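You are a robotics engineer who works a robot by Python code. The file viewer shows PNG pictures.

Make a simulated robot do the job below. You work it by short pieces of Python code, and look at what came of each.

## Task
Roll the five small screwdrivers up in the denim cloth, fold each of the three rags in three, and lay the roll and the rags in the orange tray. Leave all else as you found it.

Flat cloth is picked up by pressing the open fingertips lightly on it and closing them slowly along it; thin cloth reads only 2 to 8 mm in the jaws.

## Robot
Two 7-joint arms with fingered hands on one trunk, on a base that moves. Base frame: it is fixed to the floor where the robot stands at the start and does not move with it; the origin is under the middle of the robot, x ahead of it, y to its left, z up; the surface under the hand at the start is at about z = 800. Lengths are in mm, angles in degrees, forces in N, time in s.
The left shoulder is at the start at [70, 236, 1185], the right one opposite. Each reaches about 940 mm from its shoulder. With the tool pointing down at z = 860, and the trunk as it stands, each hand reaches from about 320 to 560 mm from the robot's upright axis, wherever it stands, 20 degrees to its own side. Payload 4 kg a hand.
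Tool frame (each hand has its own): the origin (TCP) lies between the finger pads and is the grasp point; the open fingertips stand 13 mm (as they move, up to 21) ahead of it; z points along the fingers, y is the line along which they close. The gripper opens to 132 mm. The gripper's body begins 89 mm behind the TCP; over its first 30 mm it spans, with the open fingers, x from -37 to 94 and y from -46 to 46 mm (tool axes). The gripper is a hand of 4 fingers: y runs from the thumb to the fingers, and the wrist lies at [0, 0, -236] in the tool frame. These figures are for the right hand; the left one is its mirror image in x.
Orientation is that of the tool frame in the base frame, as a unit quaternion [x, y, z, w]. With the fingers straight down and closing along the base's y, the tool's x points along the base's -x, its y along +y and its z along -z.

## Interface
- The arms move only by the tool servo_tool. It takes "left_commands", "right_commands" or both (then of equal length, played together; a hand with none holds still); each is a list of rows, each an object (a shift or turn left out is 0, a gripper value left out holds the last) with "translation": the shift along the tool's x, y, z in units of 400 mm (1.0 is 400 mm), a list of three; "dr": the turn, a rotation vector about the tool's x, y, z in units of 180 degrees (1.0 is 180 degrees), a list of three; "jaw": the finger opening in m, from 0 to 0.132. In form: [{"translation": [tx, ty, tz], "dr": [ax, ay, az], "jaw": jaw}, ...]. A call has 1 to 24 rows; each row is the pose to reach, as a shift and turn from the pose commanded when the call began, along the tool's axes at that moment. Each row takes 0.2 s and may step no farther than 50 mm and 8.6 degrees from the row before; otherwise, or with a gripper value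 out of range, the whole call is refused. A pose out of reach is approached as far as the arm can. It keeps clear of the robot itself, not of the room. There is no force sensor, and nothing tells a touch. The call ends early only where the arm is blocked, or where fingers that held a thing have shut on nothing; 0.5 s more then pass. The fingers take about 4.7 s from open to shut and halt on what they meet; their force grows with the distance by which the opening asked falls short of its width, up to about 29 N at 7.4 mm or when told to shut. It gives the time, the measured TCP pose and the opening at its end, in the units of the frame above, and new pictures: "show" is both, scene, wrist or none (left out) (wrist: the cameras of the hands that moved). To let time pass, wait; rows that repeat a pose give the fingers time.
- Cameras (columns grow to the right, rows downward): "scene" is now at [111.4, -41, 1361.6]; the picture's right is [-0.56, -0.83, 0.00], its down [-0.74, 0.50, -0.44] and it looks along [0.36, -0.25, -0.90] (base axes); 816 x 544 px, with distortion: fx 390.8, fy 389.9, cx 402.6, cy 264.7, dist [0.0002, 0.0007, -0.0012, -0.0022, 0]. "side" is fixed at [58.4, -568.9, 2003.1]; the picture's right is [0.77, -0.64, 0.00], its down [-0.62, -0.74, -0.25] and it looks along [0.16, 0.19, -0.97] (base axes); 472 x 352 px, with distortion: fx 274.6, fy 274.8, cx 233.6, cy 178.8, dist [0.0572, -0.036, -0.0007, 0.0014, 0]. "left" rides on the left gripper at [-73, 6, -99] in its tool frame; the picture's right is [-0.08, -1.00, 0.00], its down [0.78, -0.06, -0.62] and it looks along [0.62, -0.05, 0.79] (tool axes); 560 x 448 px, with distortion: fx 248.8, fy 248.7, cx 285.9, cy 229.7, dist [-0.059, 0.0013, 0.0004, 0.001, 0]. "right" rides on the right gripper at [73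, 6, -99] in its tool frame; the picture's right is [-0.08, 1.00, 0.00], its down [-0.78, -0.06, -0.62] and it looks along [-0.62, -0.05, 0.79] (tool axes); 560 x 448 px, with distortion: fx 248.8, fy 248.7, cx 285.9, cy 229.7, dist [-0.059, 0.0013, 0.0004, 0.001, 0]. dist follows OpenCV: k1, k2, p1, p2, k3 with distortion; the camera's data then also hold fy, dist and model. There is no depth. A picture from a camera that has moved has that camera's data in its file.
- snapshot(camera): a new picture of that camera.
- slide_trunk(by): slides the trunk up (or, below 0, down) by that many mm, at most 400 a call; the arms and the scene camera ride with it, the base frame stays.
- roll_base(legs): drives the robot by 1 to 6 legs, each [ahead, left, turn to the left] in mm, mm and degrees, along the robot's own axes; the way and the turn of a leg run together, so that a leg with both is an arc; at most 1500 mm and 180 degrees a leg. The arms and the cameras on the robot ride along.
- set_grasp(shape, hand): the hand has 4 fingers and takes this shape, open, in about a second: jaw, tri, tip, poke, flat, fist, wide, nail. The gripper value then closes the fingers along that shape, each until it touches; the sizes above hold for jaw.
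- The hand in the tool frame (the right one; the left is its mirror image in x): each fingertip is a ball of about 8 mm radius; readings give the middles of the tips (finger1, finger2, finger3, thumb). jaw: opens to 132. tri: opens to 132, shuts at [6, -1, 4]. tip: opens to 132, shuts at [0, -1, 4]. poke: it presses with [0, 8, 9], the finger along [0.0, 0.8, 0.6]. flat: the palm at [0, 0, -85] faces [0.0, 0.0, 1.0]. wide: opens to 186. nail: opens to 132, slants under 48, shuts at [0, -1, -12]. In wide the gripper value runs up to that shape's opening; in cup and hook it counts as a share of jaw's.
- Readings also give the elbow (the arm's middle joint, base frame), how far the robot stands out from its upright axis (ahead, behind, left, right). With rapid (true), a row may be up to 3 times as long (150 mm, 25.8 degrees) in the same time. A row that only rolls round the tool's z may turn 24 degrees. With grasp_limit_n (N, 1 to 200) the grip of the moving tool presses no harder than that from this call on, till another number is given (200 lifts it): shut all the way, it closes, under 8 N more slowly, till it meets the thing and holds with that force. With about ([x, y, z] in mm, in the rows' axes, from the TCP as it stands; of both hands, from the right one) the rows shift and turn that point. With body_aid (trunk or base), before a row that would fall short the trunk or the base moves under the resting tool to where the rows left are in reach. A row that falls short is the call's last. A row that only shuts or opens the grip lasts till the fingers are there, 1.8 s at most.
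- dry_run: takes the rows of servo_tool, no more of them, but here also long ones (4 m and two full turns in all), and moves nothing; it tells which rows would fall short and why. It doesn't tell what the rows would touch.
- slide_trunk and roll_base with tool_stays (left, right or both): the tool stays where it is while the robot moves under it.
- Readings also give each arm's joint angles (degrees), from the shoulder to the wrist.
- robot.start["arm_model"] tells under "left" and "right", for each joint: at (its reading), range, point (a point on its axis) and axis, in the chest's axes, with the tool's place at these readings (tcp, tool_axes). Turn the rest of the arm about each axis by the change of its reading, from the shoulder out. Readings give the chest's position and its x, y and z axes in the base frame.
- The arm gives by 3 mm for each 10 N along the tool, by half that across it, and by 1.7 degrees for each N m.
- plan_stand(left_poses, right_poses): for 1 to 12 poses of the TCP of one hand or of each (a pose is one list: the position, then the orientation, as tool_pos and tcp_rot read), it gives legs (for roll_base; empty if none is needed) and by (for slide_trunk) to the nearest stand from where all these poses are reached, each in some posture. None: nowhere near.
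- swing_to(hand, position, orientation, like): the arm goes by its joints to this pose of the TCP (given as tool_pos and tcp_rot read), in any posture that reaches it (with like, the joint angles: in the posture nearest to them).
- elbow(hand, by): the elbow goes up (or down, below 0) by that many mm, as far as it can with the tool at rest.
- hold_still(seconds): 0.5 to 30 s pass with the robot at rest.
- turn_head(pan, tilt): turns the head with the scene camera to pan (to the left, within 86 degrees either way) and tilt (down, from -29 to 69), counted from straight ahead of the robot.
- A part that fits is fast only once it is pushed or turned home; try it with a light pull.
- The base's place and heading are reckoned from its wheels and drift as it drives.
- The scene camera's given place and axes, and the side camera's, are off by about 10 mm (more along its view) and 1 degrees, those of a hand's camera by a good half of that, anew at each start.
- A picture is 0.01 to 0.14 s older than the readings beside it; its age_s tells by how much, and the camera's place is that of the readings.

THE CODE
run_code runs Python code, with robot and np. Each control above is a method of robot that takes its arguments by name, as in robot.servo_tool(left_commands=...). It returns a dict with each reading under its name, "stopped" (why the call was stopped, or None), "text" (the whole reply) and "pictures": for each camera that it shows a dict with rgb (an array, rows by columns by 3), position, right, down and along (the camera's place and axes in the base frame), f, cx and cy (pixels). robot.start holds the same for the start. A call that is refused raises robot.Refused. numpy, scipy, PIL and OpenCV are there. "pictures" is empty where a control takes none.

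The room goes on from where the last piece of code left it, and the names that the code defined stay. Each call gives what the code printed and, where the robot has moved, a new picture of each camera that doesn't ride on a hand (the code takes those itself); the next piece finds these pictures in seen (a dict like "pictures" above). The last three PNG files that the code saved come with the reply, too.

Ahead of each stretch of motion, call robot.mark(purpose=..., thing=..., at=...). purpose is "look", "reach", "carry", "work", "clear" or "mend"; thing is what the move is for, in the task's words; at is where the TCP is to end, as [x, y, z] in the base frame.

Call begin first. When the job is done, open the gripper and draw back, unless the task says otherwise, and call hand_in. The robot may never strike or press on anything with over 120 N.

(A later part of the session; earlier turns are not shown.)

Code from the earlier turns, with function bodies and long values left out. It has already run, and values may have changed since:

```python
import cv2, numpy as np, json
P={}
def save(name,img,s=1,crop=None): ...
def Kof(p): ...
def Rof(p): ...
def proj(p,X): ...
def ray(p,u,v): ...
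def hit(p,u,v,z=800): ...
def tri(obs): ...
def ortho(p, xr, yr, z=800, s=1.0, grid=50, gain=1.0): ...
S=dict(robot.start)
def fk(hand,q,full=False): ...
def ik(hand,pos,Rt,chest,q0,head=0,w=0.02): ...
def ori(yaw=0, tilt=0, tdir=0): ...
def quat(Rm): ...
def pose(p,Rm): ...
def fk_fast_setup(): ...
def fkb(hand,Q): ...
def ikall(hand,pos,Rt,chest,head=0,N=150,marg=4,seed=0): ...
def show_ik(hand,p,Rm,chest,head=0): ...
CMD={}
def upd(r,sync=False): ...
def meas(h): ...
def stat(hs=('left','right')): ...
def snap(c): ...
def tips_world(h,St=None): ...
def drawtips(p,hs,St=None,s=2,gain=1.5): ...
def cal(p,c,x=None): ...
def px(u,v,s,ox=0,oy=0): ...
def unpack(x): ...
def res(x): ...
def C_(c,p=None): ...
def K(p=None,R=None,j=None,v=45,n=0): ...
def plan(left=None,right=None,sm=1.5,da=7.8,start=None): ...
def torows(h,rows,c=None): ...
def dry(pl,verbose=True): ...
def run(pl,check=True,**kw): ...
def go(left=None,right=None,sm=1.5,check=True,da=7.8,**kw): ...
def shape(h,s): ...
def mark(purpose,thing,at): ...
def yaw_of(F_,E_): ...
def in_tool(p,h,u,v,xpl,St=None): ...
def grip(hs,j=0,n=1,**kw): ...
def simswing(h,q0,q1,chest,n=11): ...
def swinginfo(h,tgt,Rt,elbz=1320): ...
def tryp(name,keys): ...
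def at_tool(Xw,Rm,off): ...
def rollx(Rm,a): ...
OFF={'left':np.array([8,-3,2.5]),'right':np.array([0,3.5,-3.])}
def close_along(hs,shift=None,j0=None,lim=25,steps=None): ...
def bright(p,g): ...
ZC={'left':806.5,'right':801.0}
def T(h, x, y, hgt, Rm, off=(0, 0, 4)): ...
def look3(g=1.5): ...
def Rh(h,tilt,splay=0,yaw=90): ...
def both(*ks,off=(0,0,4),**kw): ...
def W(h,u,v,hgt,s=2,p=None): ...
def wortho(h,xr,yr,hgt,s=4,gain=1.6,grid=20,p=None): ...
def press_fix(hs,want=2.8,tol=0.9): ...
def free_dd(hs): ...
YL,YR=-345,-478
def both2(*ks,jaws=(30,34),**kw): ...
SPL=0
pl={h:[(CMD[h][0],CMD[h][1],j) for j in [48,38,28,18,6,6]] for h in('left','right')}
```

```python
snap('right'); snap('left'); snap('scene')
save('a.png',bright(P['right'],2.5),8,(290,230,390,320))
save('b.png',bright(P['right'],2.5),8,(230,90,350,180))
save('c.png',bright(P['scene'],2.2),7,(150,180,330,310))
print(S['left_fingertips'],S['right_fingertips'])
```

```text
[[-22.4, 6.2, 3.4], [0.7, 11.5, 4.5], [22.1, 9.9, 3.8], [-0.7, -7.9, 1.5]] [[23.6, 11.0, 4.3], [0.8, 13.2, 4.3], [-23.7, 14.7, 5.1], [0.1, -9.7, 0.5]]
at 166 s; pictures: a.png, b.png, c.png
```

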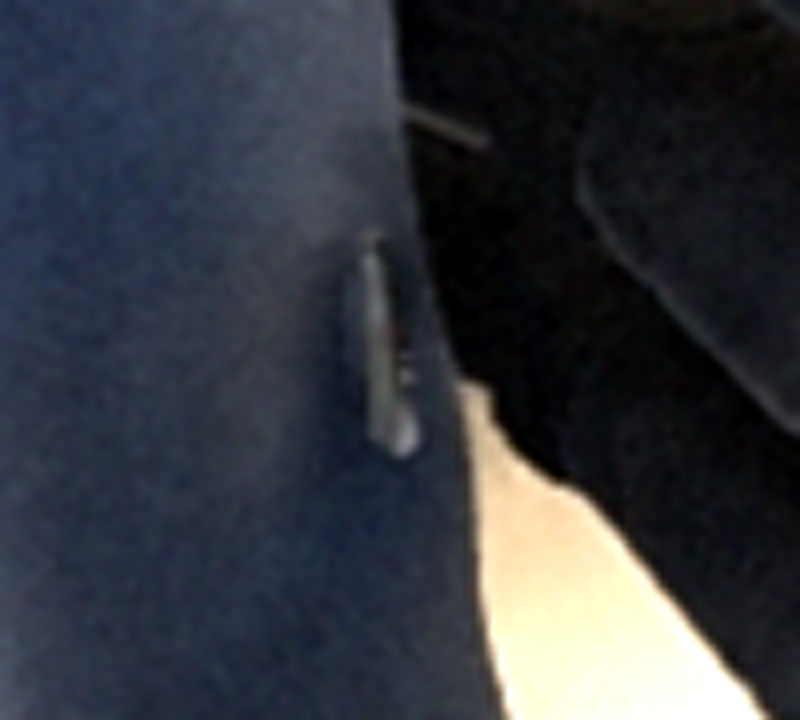

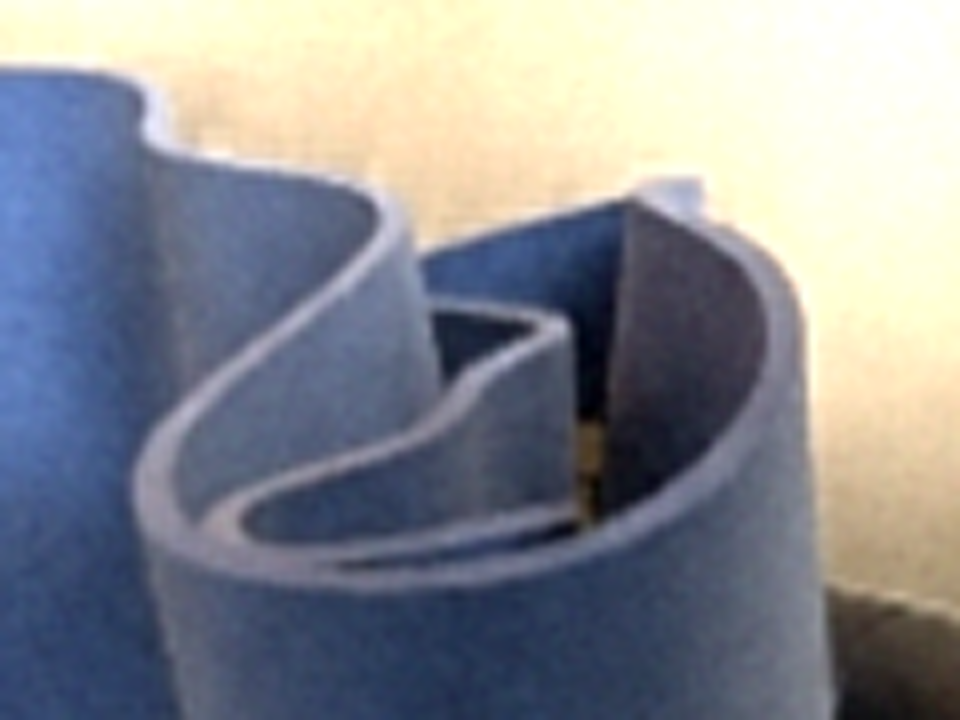

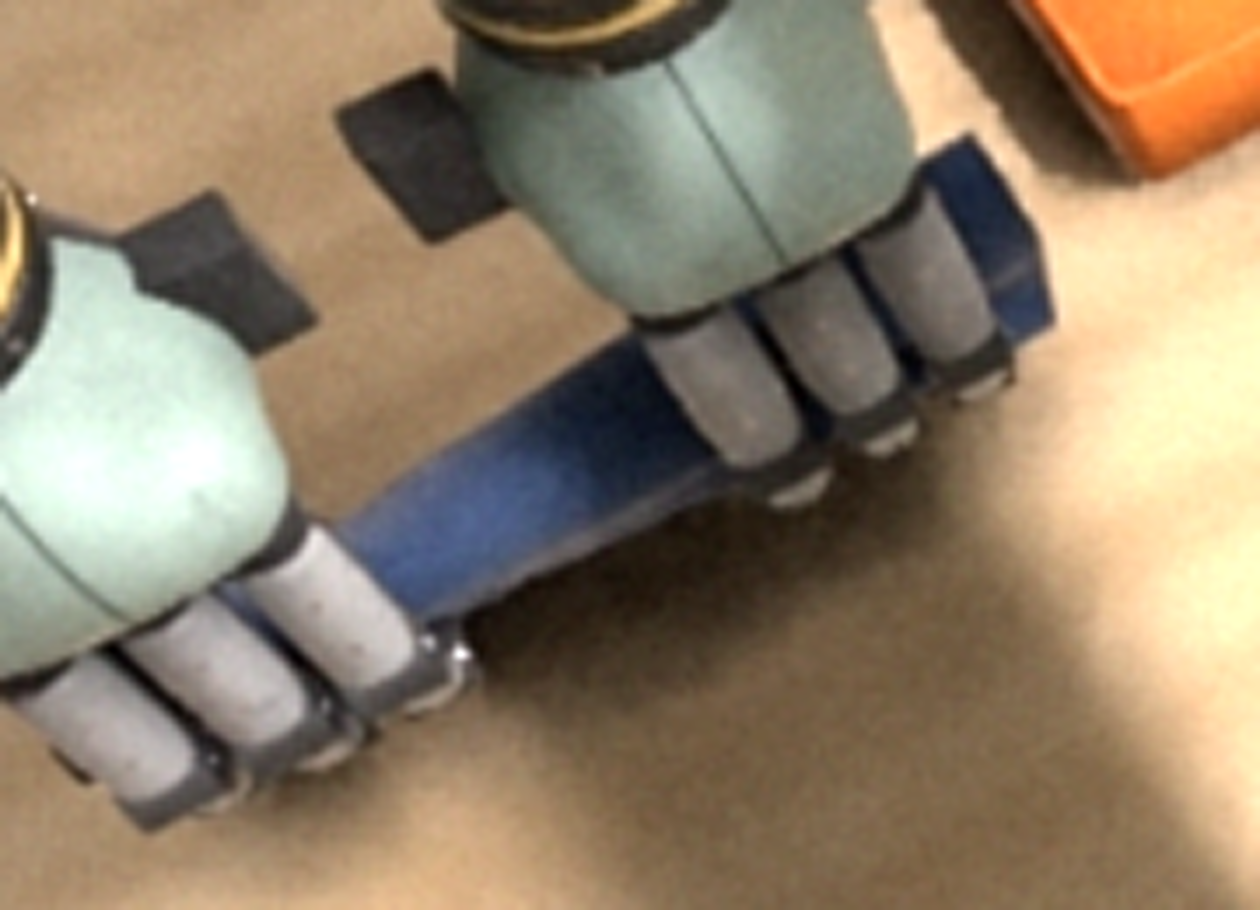

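```python
XS=-3
mark('work','denim roll',[280,-474,925])
run(both((315,98,8,6,20),(280,122,12,6,20))); stat()
look3(1.6); save('c.png',bright(P['side'],1.6),7,(200,120,330,230))
```

```text
left pos [ 284.2 -347.4  932.4] d [ 0.4  0.9 -0.3] dang 0.3 open 6.1 q [ 109.   26. -113.  125.  -70.   -6.    6.] elb [ 211.  -83. 1341.]
right pos [ 282.6 -475.   925.7] d [ 0.4 -0.5 -1.2] dang 0.3 open 12.2 q [ 108.   14. -111.  118.  -70.   -4.   13.] elb [ 232. -736. 1340.]
t 167.5 stopped None base [-167.9, -446.7, -0.2] chest [-164.9, -443.8, 1246.0]
at 169 s; pictures: scene, side, a.png, b.png, c.png
```

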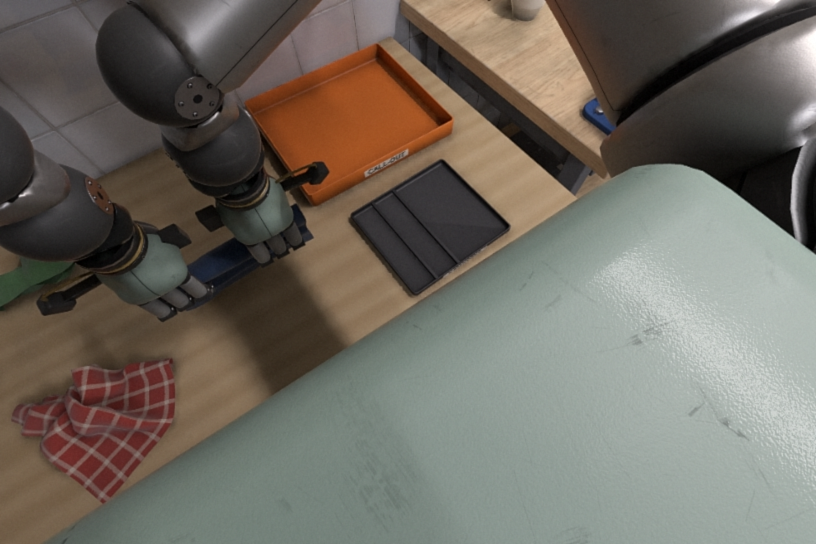

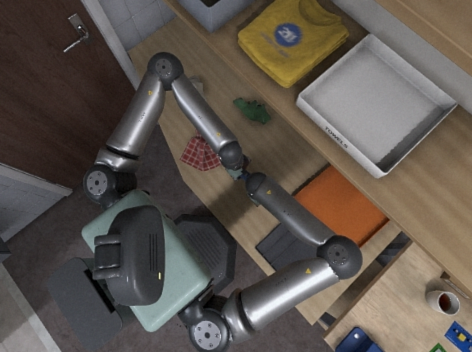

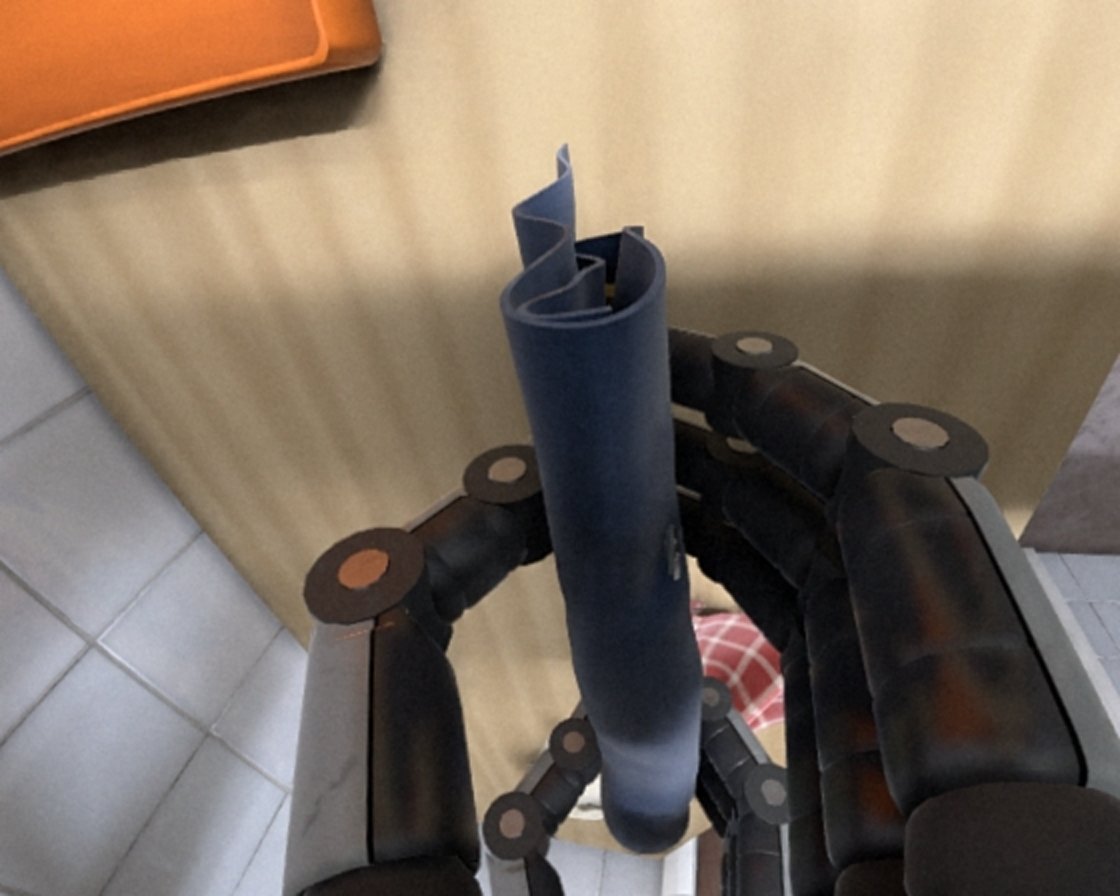

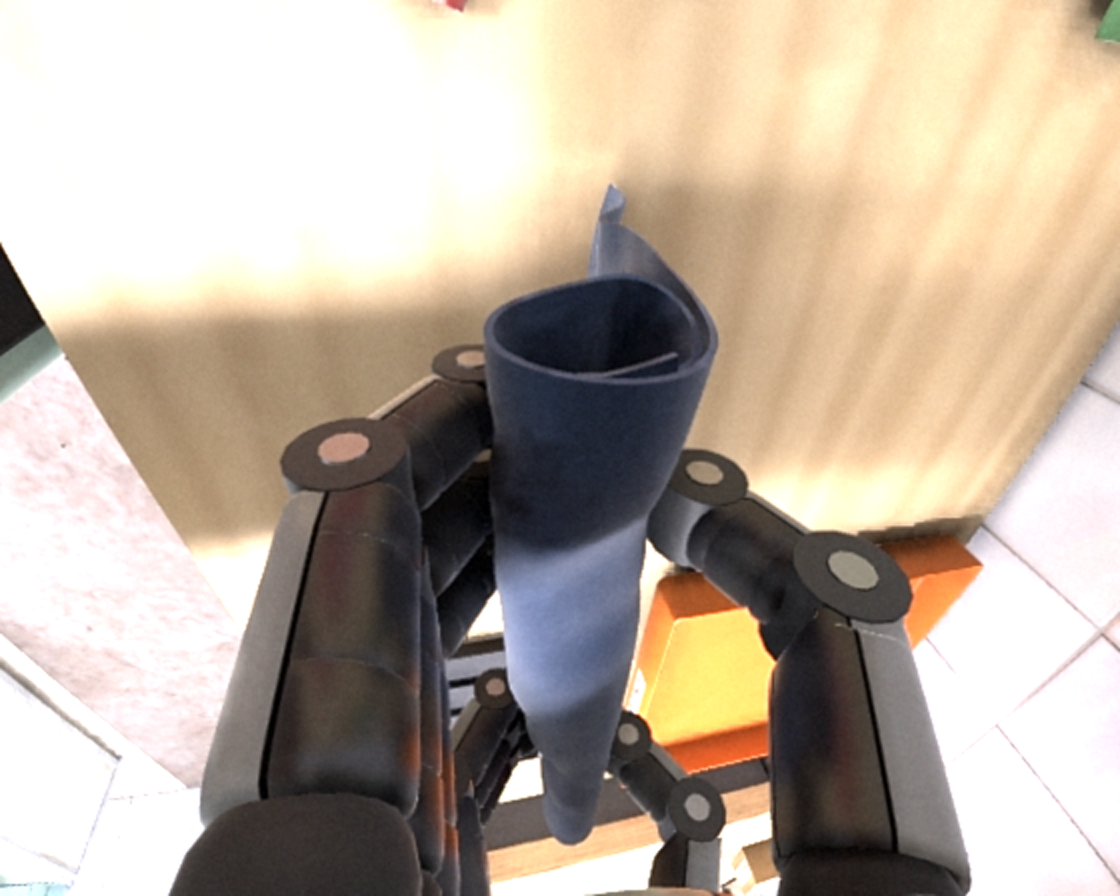

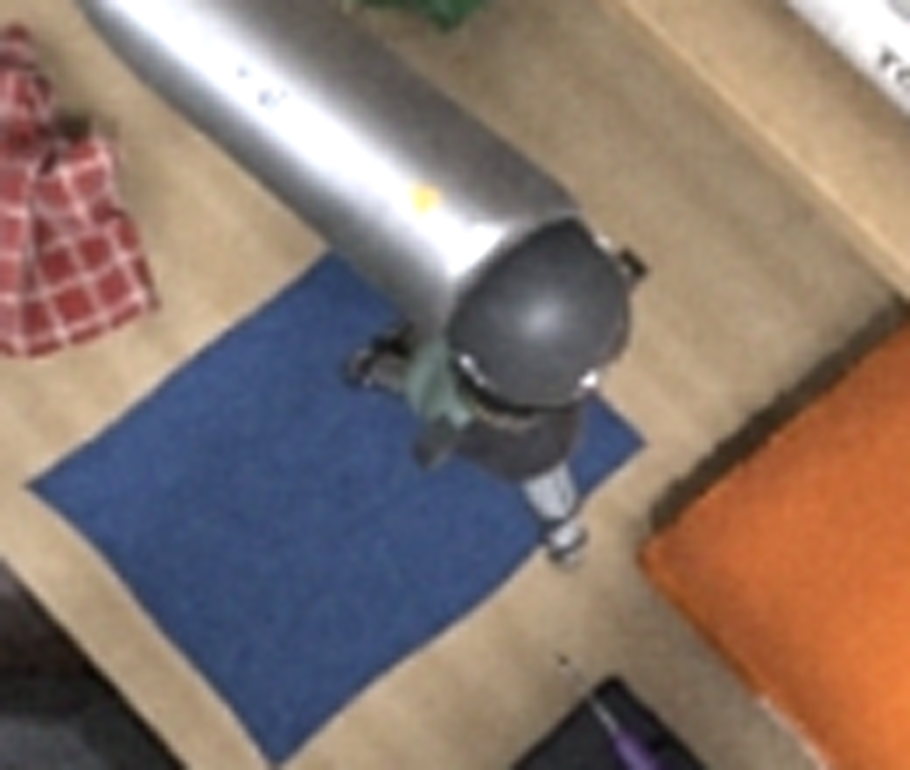

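```python
def Wy(h,u,v,y,s=2):
    p=C_(h); r_=ray(p,*px(u,v,s)); X=p['position']+r_*((y+OFF[h][1])-p['position'][1])/r_[1]; return (X-[OFF[h][0],OFF[h][1],ZC[h]]).round()
print(Wy('right',566,143,-535),Wy('left',612,184,-298))
mark('work','denim roll',[410,-474,820])
run(both((292,102,12,6,14),(340,66,12,6,18),(390,32,12,6,18),(415,15,10,6,12))); stat()
look3(1.6); save('c.png',bright(P['scene'],2),6,(130,150,330,330))
```

```text
[ 314. -535.    4.] [ 303. -298.   28.]
left pos [ 418.9 -348.1  825.9] d [-0.1  0.2  0.2] dang 0.3 open 6.1 q [  96.   18. -120.   88.  -59.   -4.  -20.] elb [ 239. -128. 1265.]
right pos [ 416.8 -474.6  822. ] d [-0.5 -0.1  2.1] dang 0.1 open 12.2 q [  95.    8. -121.   82.  -58.   -1.  -14.] elb [ 248. -699. 1264.]
t 172.3 stopped None base [-167.9, -446.7, -0.2] chest [-165.4, -444.1, 1247.7]
at 174 s; pictures: scene, side, a.png, b.png, c.png
```

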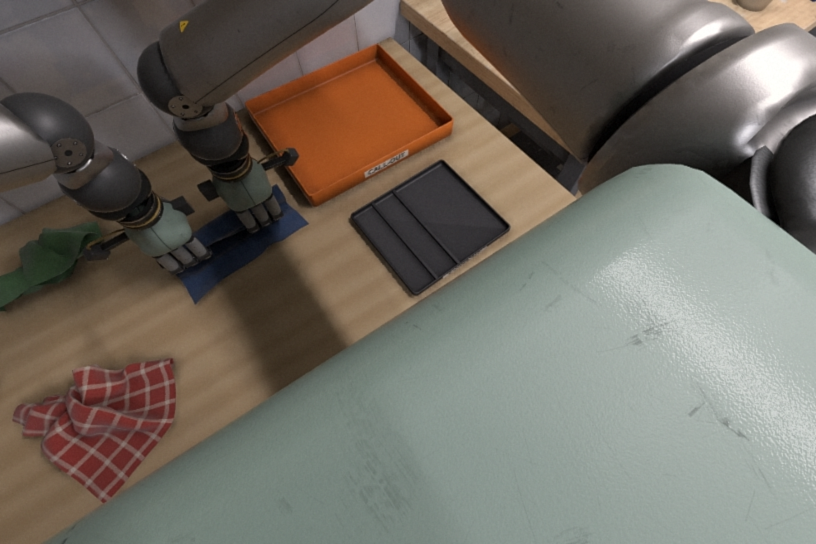

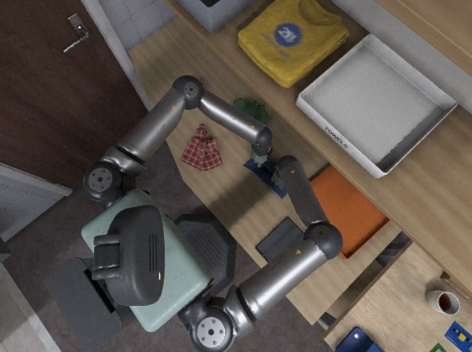

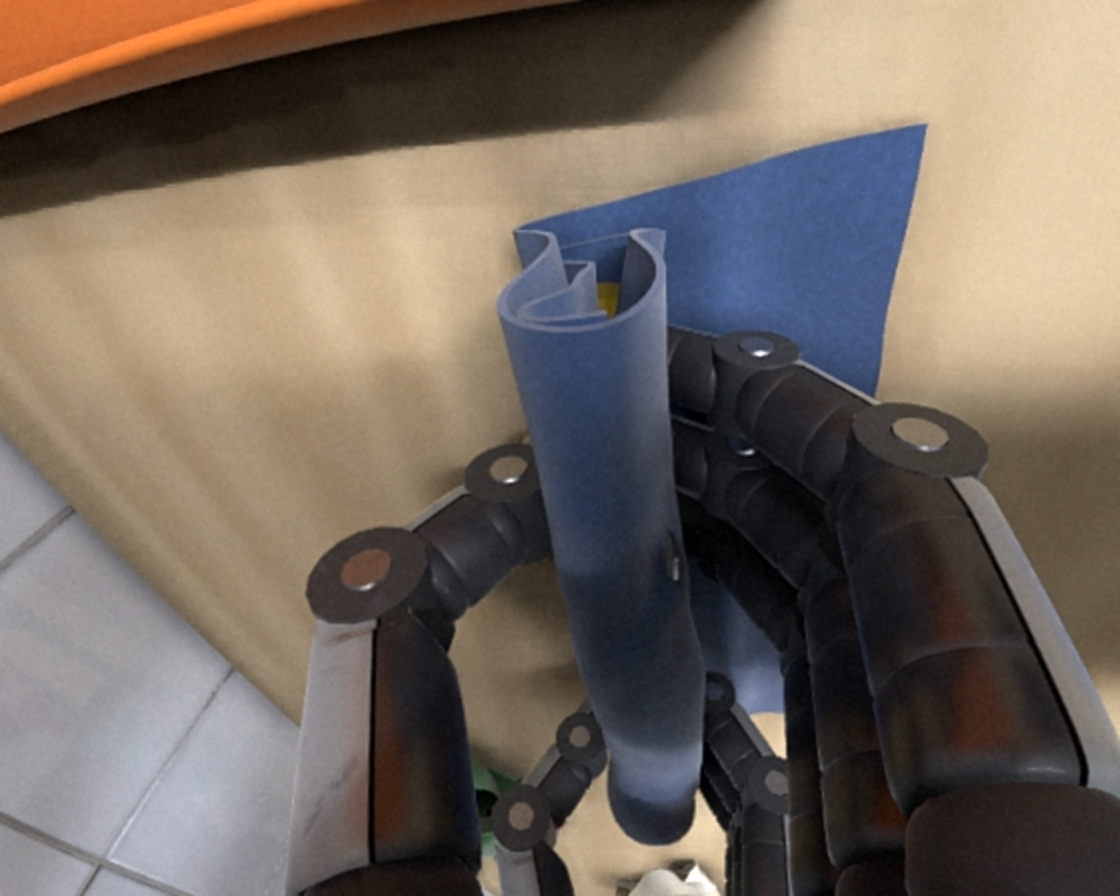

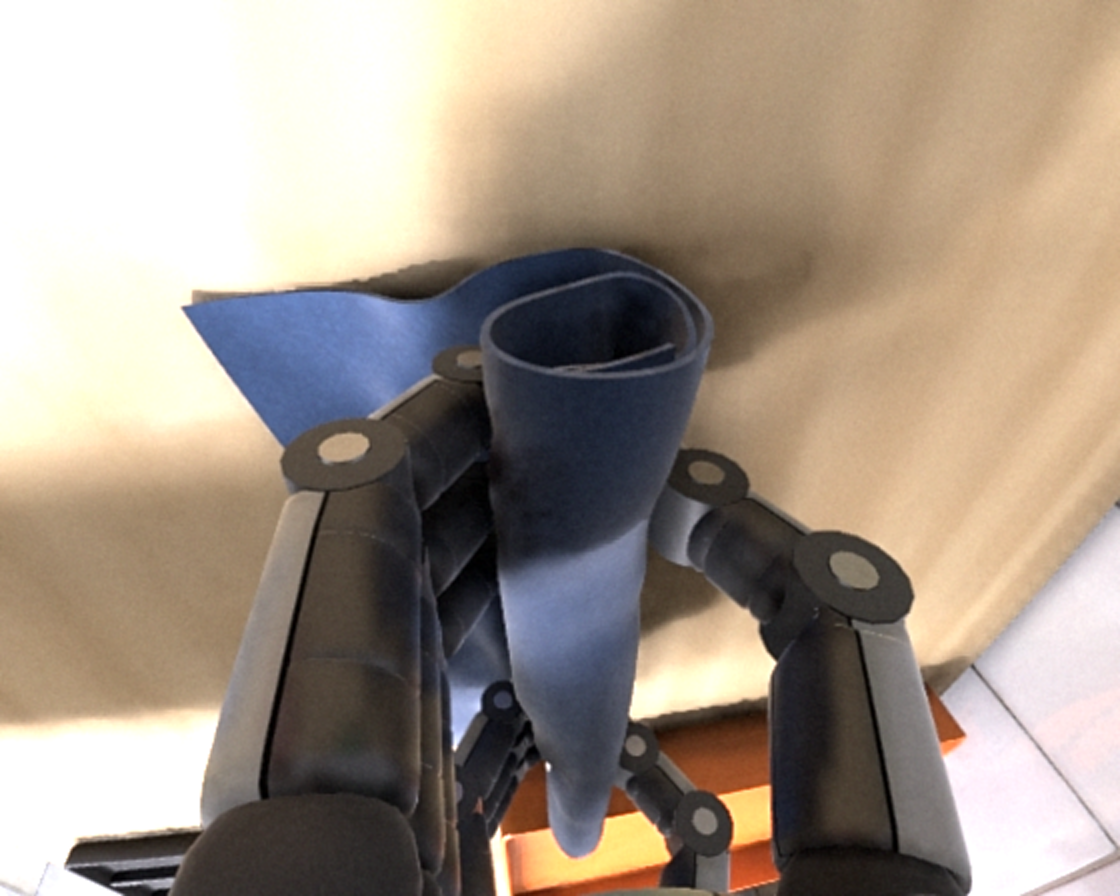

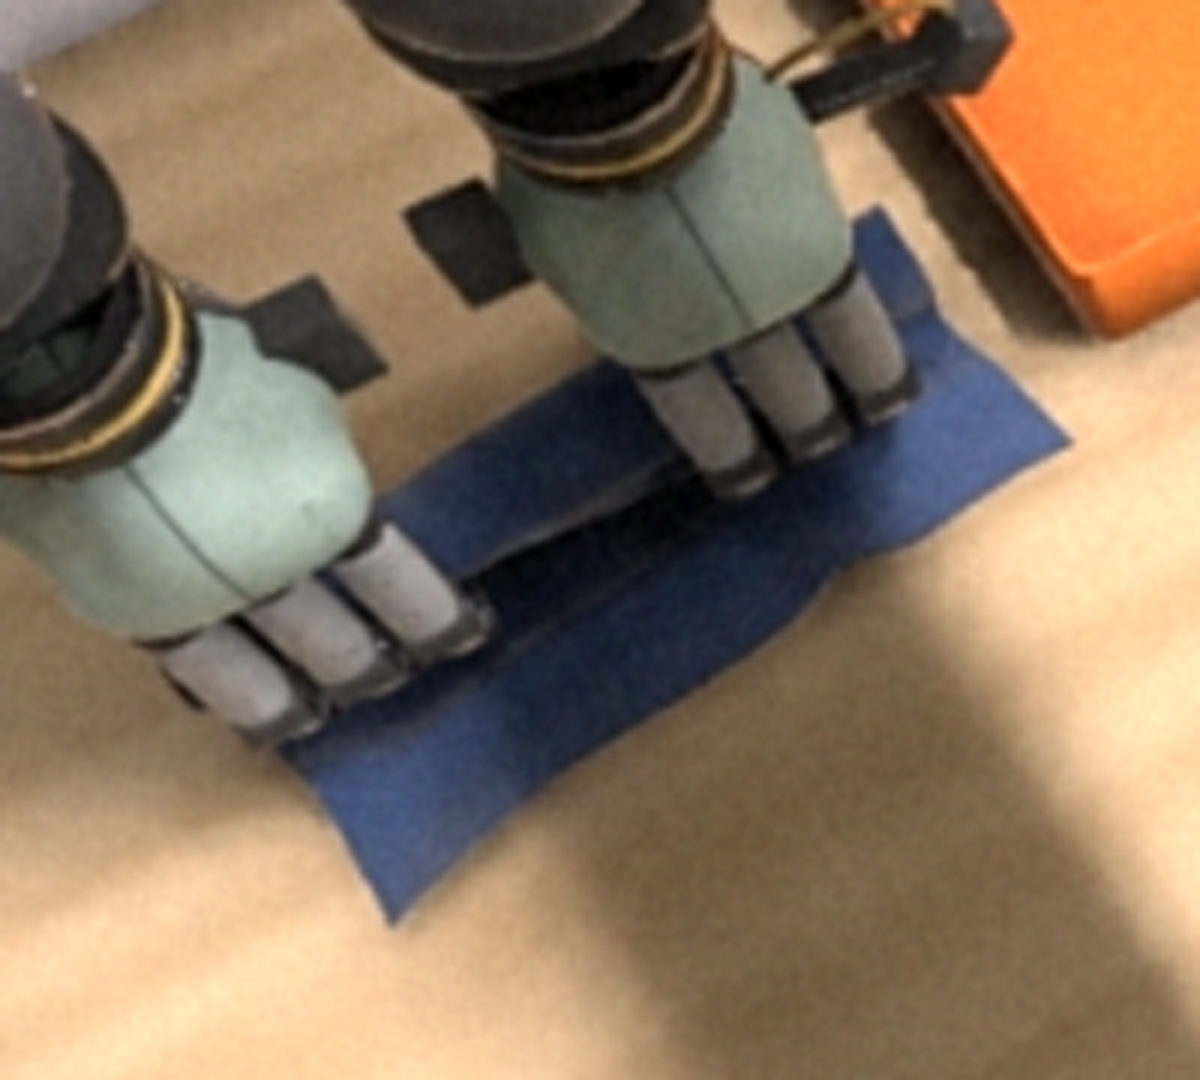

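```python
mark('work','denim roll',[388,-474,822])
run(both((408,17,8,24,8,3),(398,18,5,44,8,4),(388,19,2,66,8,4)),grasp_limit_n=14); stat()
look3(1.6); save('c.png',bright(P['scene'],2),6,(130,150,330,330))
for h in('left','right'): print((tips_world(h)-[OFF[h][0],OFF[h][1],ZC[h]]).round(1))
```

```text
left pos [ 392.7 -347.9  829.6] d [ 0.2  0.4 -0.2] dang 0.5 open 65.0 q [  96.   18. -118.   87.  -63.    4.  -20.] elb [ 239. -130. 1266.]
right pos [ 390.8 -474.2  822.5] d [-0.1  0.3 -1.5] dang 0.2 open 65.0 q [  95.    8. -119.   81.  -62.    7.  -15.] elb [ 249. -697. 1262.]
t 178.5 stopped None base [-167.9, -446.7, -0.2] chest [-164.4, -443.7, 1247.5]
[[ 343.7 -321.8   16.2]
 [ 343.1 -344.8   15.8]
 [ 343.8 -367.9   17. ]
 [ 426.8 -344.8   21.9]]
[[ 351.  -500.6   14.9]
 [ 351.1 -477.    14.2]
 [ 351.4 -454.1   15.1]
 [ 432.4 -478.9   19.4]]
at 179 s; pictures: scene, side, a.png, b.png, c.png
```

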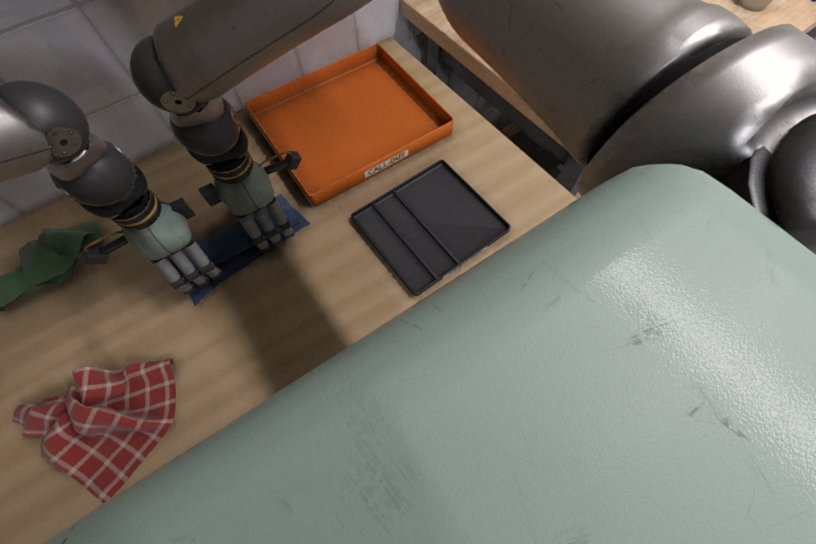

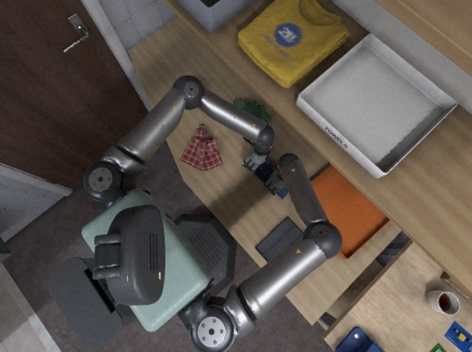

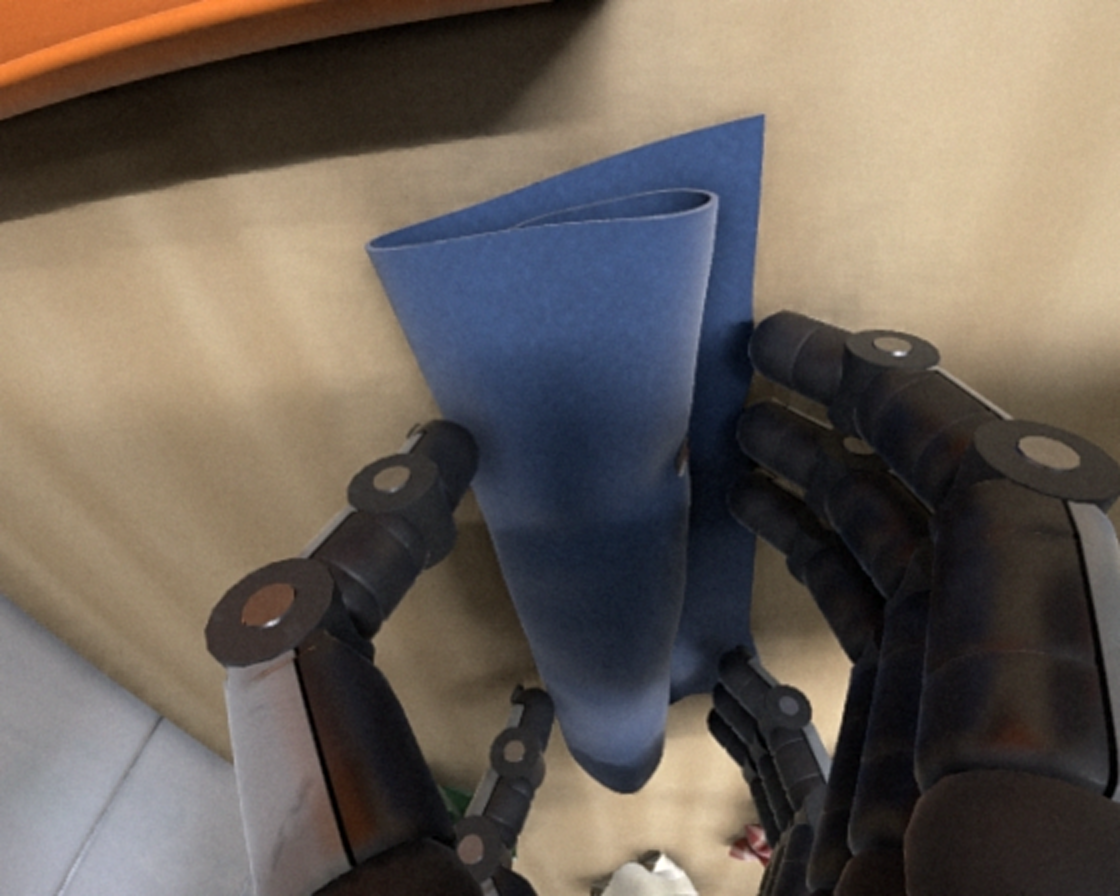

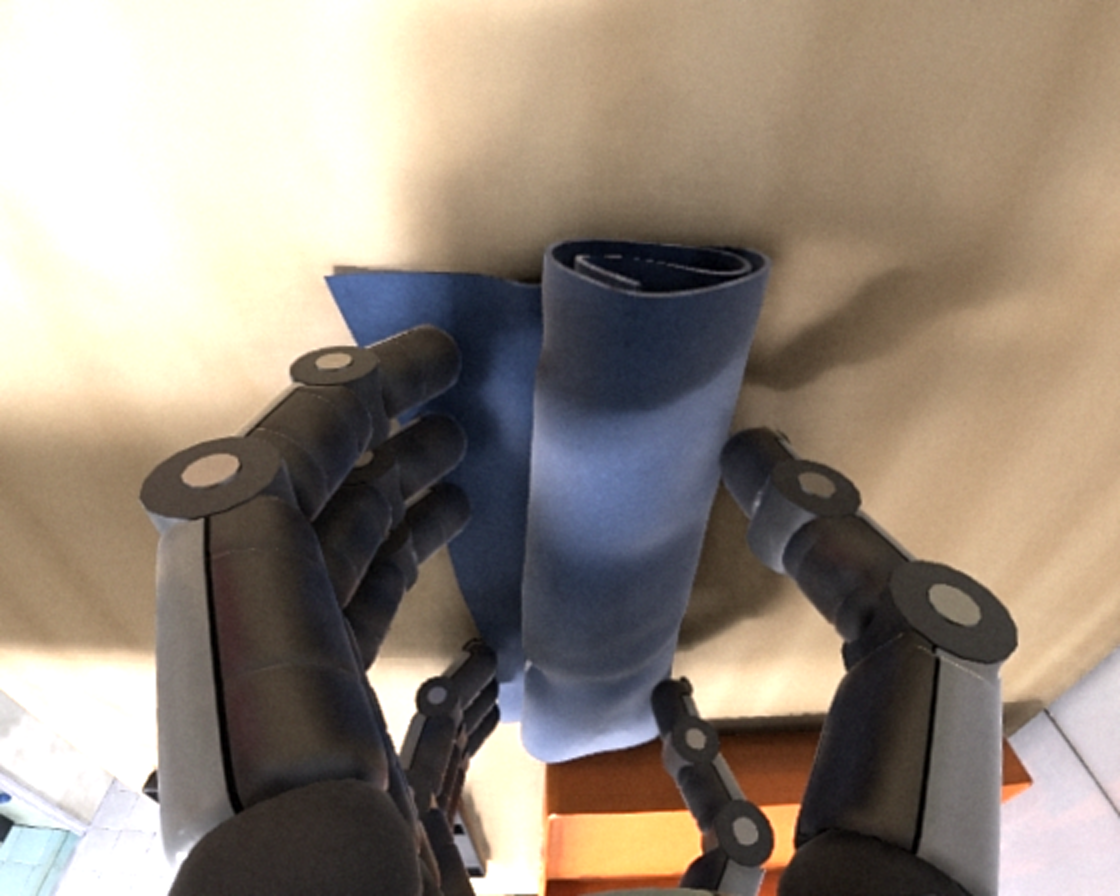

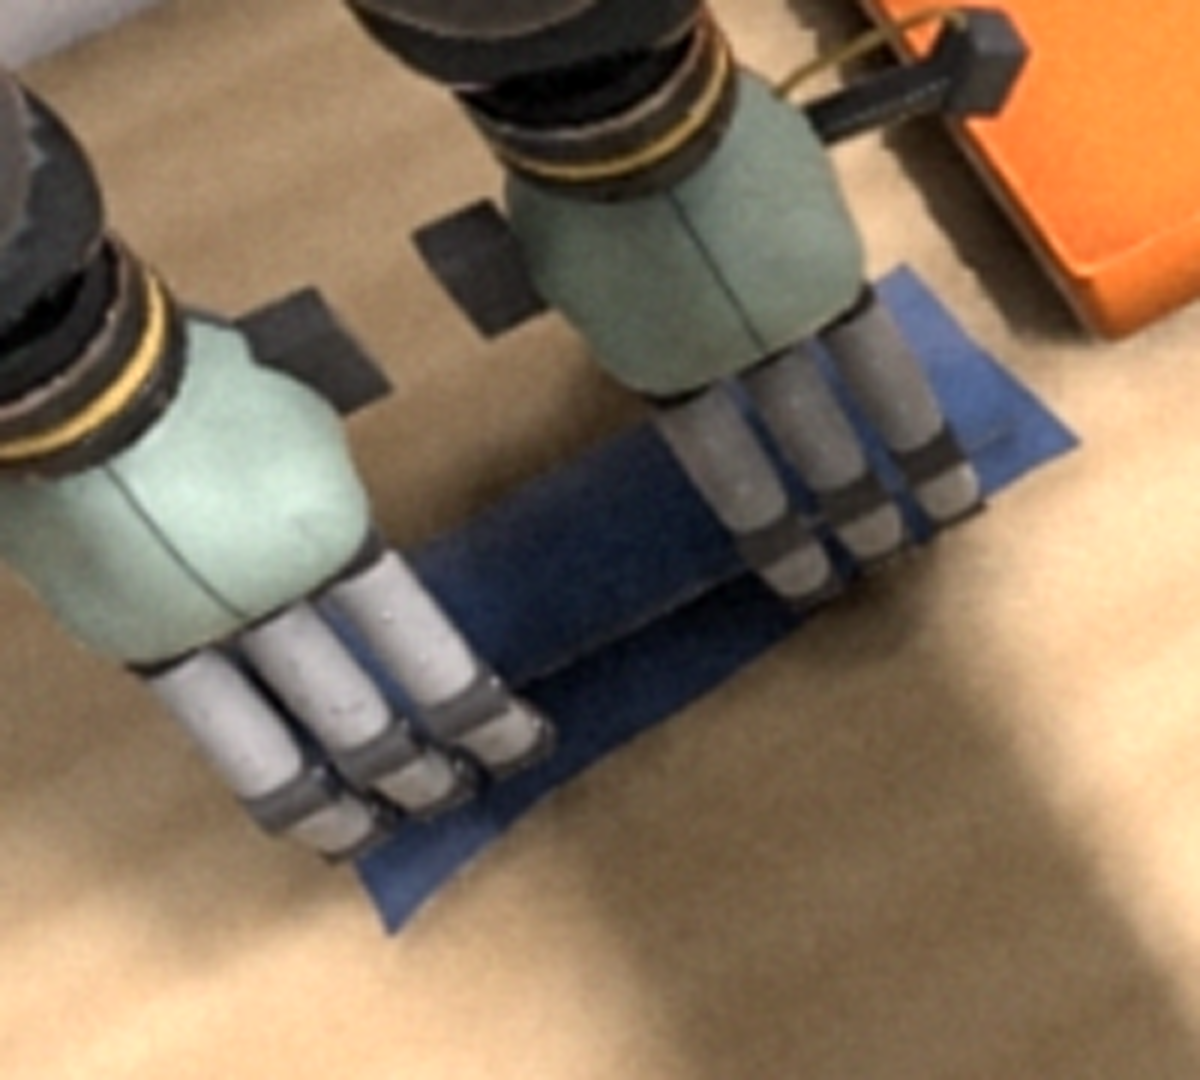

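```python
print('right end',[Wy('right',u,v,-533) for u,v in[(365,248),(520,229),(650,218),(718,200),(670,189)]],'tail',W('right',764,114,0),W('right',751,560,0))
print('left end',[Wy('left',u,v,-297) for u,v in[(543,260),(590,286),(660,295),(730,286),(770,265),(640,242)]],'tail',W('left',325,277,2),W('left',455,570,0))
print('right end seen by left',[Wy('left',u,v,-533) for u,v in[(522,735),(545,761),(600,755),(660,738)]])
print('left end seen by right',[Wy('right',u,v,-297) for u,v in[(572,755),(600,785),(630,793),(655,778),(664,745)]])
```

```text
right end [array([ 432., -533.,   27.]), array([ 404., -533.,   24.]), array([ 381., -533.,   23.]), array([ 367., -533.,   13.]), array([ 374., -533.,   -2.])] tail [ 356.1 -546.     0. ] [ 341.4 -411.2    0. ]
left end [array([ 371., -297.,   24.]), array([ 379., -297.,   37.]), array([ 391., -297.,   40.]), array([ 405., -297.,   33.]), array([ 418., -297.,   18.]), array([ 392., -297.,    7.])] tail [ 319.7 -309.     2. ] [ 340.8 -417.7    0. ]
right end seen by left [array([ 365., -533.,   13.]), array([ 377., -533.,   25.]), array([ 404., -533.,   23.]), array([ 436., -533.,   15.])]
left end seen by right [array([ 415., -297.,   24.]), array([ 401., -297.,   37.]), array([ 388., -297.,   40.]), array([ 376., -297.,   34.]), array([ 370., -297.,   19.])]
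at 179 s; pictures: none, as the robot has not moved
```

```python
def both3(*ks,off=(0,0,4),**kw):
    out={}
    for i,(h,y) in enumerate((('left',YL),('right',YR))):
        g=lambda v: v[i] if isinstance(v,tuple) else v
        out[h]=[K(T(h,g(k[0]),y,g(k[1]),Rh(h,k[2],SPL),off),Rh(h,k[2],SPL),g(k[3]),k[4],k[5] if len(k)>5 else 0) for k in ks]
    return plan(**out,**kw)
mark('work','denim roll',[360,-474,830])
run(both3(((388,394),(56,46),0,66,15),((428,438),(58,50),-2.5,24,15,7),((428,438),(30,26.5),-2.5,24,10),((358,368),(30,26.5),-2.5,24,11))); stat()
look3(1.6); save('c.png',bright(P['scene'],2),6,(130,150,330,330))
```

```text
left pos [ 366.  -348.4  840.7] d [ 0.2 -0.1 -0.1] dang 0.2 open 23.9 q [  97.   18. -117.   90.  -66.    9.  -19.] elb [ 238. -127. 1271.]
right pos [ 368.1 -475.   831.2] d [-0.1 -0.5 -0.3] dang 0.1 open 24.7 q [  96.    8. -118.   82.  -64.   12.  -15.] elb [ 248. -700. 1266.]
t 183.0 stopped None base [-167.9, -446.7, -0.2] chest [-164.9, -444.0, 1243.1]
at 183 s; pictures: scene, side, a.png, b.png, c.png
```

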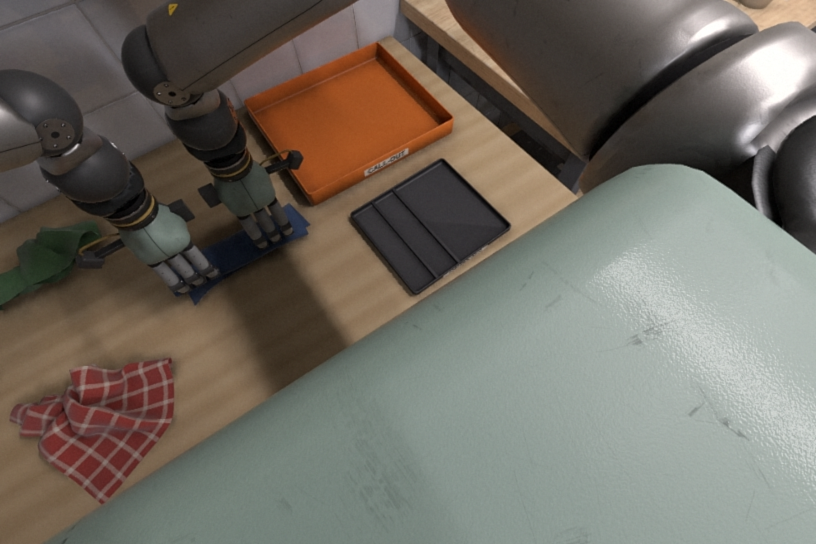

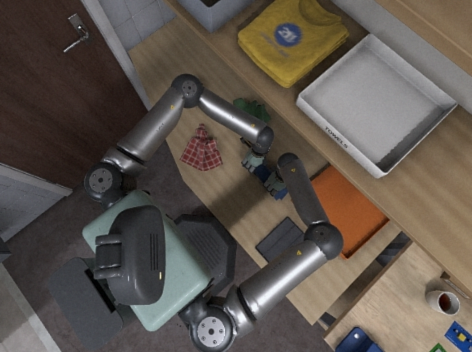

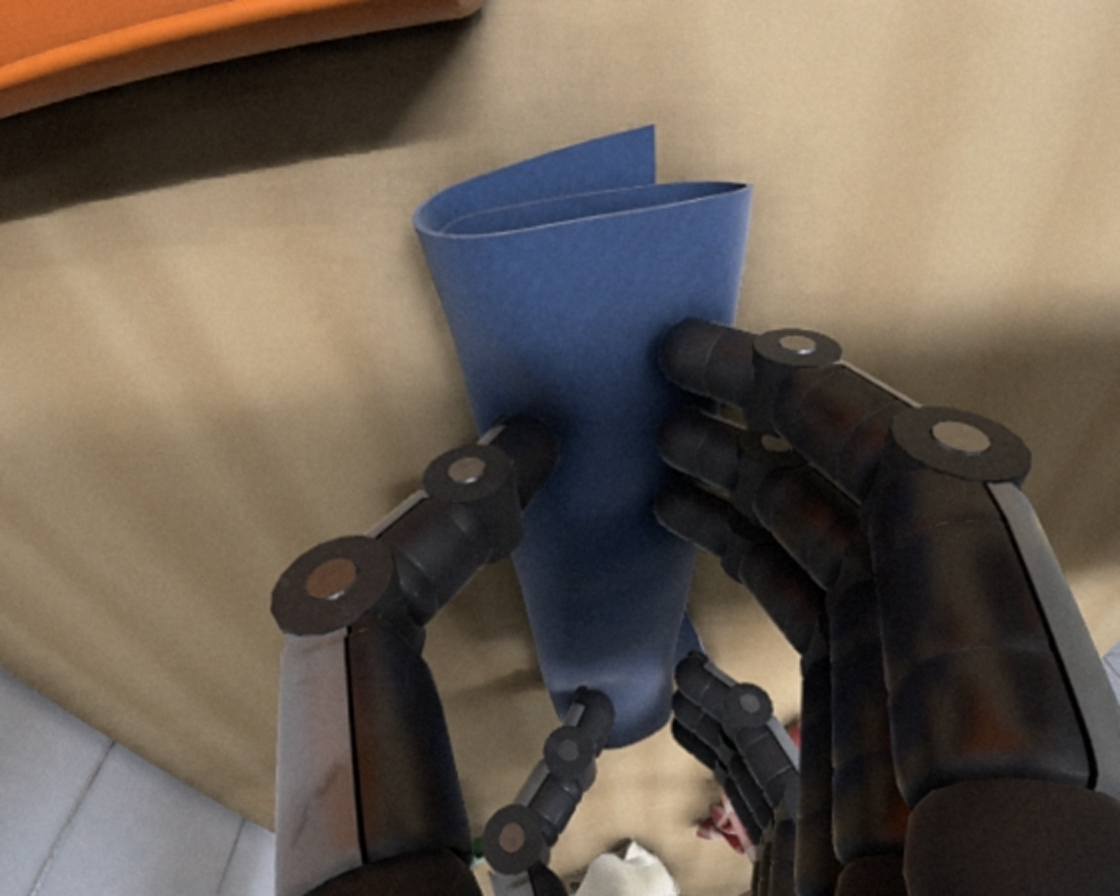

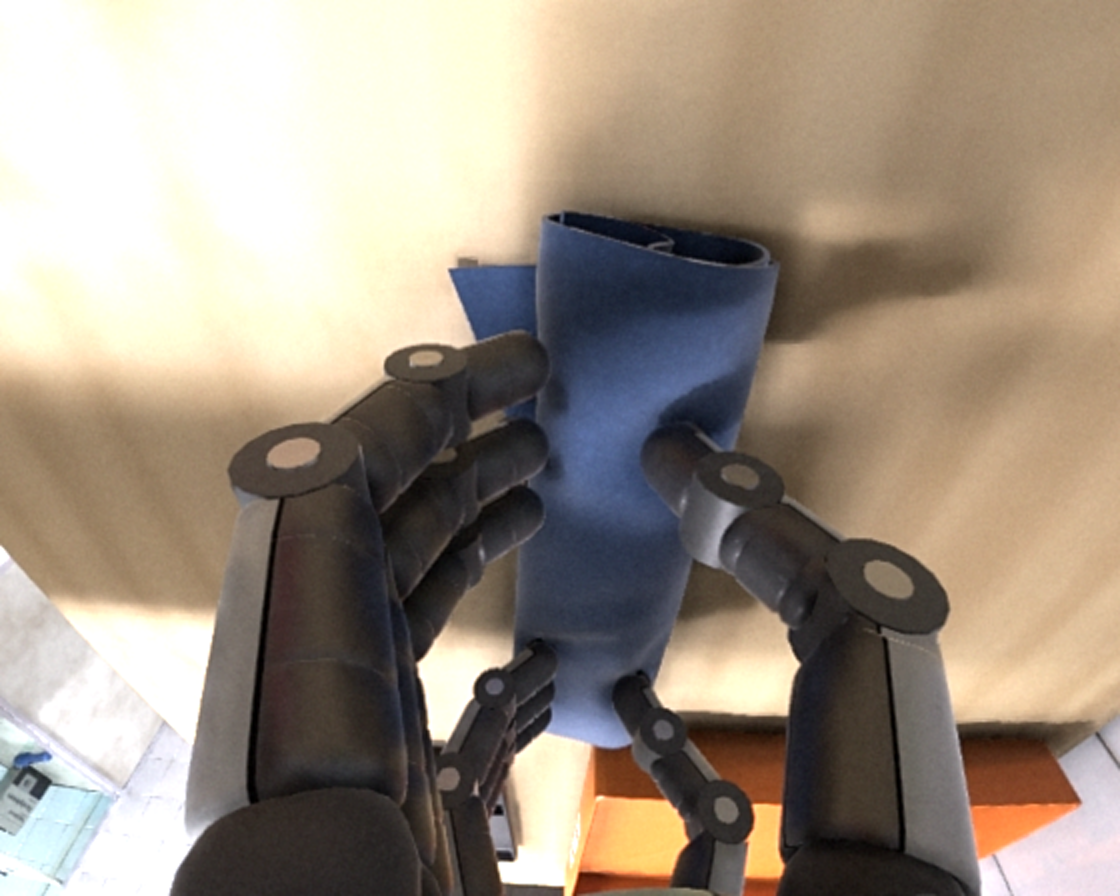

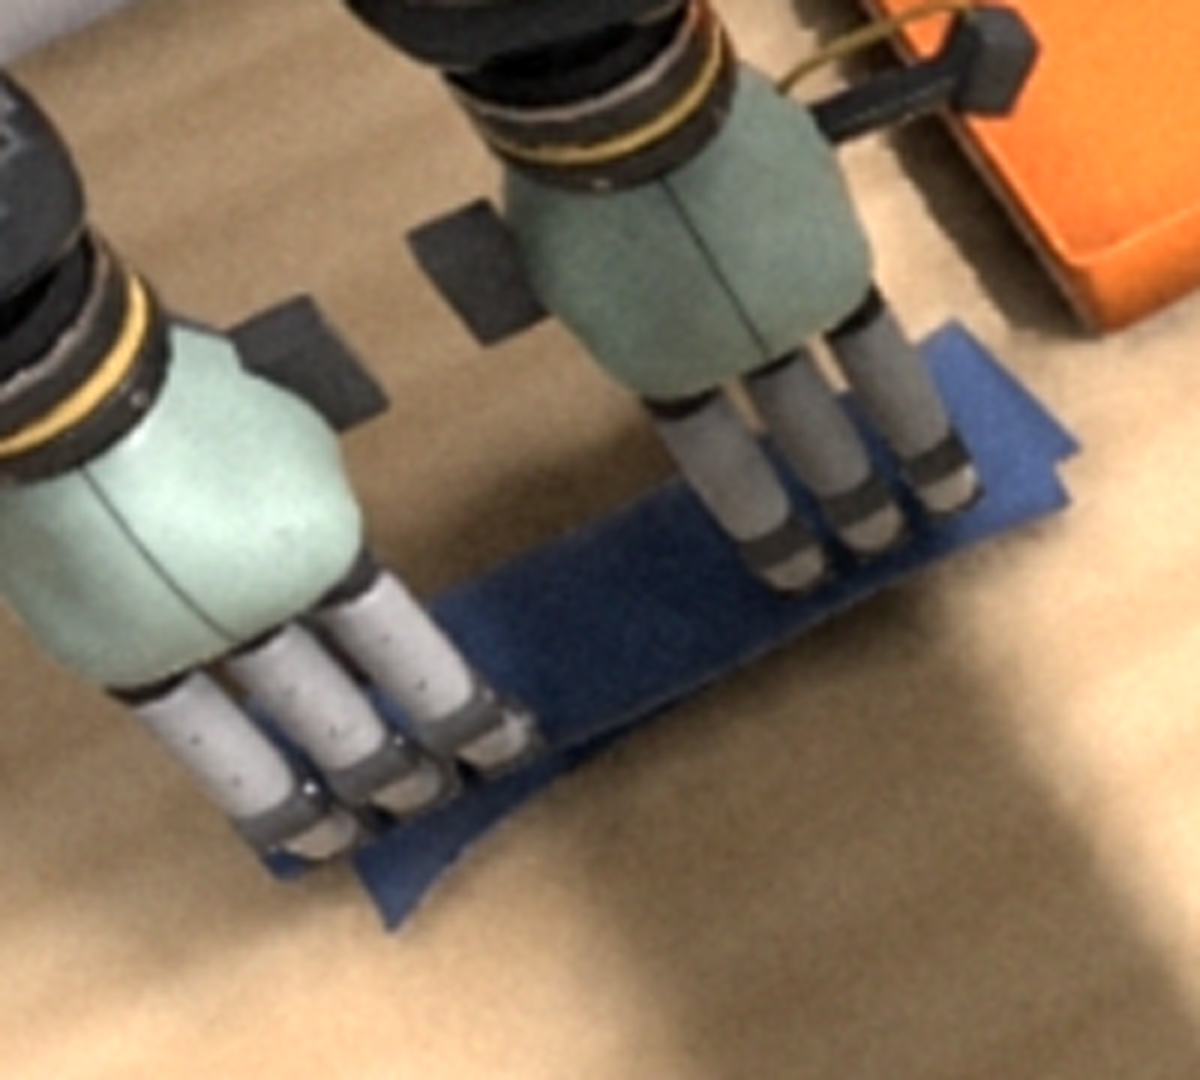

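```python
run(both3(((350,361),(27,26),-2.5,24,10),((296,316),(27,26),-2.5,24,11),((290,310),(62,60),-2.5,24,16))); stat()
look3(1.6); save('c.png',bright(P['scene'],2),6,(130,170,350,370))
```

```text
left pos [ 298.  -347.8  872.5] d [ 0.2  0.5 -0.3] dang 0.1 open 24.3 q [ 100.   23. -114.  107.  -68.    6.   -8.] elb [ 227.  -97. 1292.]
right pos [ 309.8 -474.4  863.9] d [-0.4  0.1 -1.1] dang 0.1 open 24.7 q [  99.   13. -114.   98.  -67.    8.   -5.] elb [ 244. -727. 1286.]
t 185.5 stopped None base [-167.9, -446.7, -0.2] chest [-165.0, -443.8, 1244.8]
at 186 s; pictures: scene, side, a.png, b.png, c.png
```

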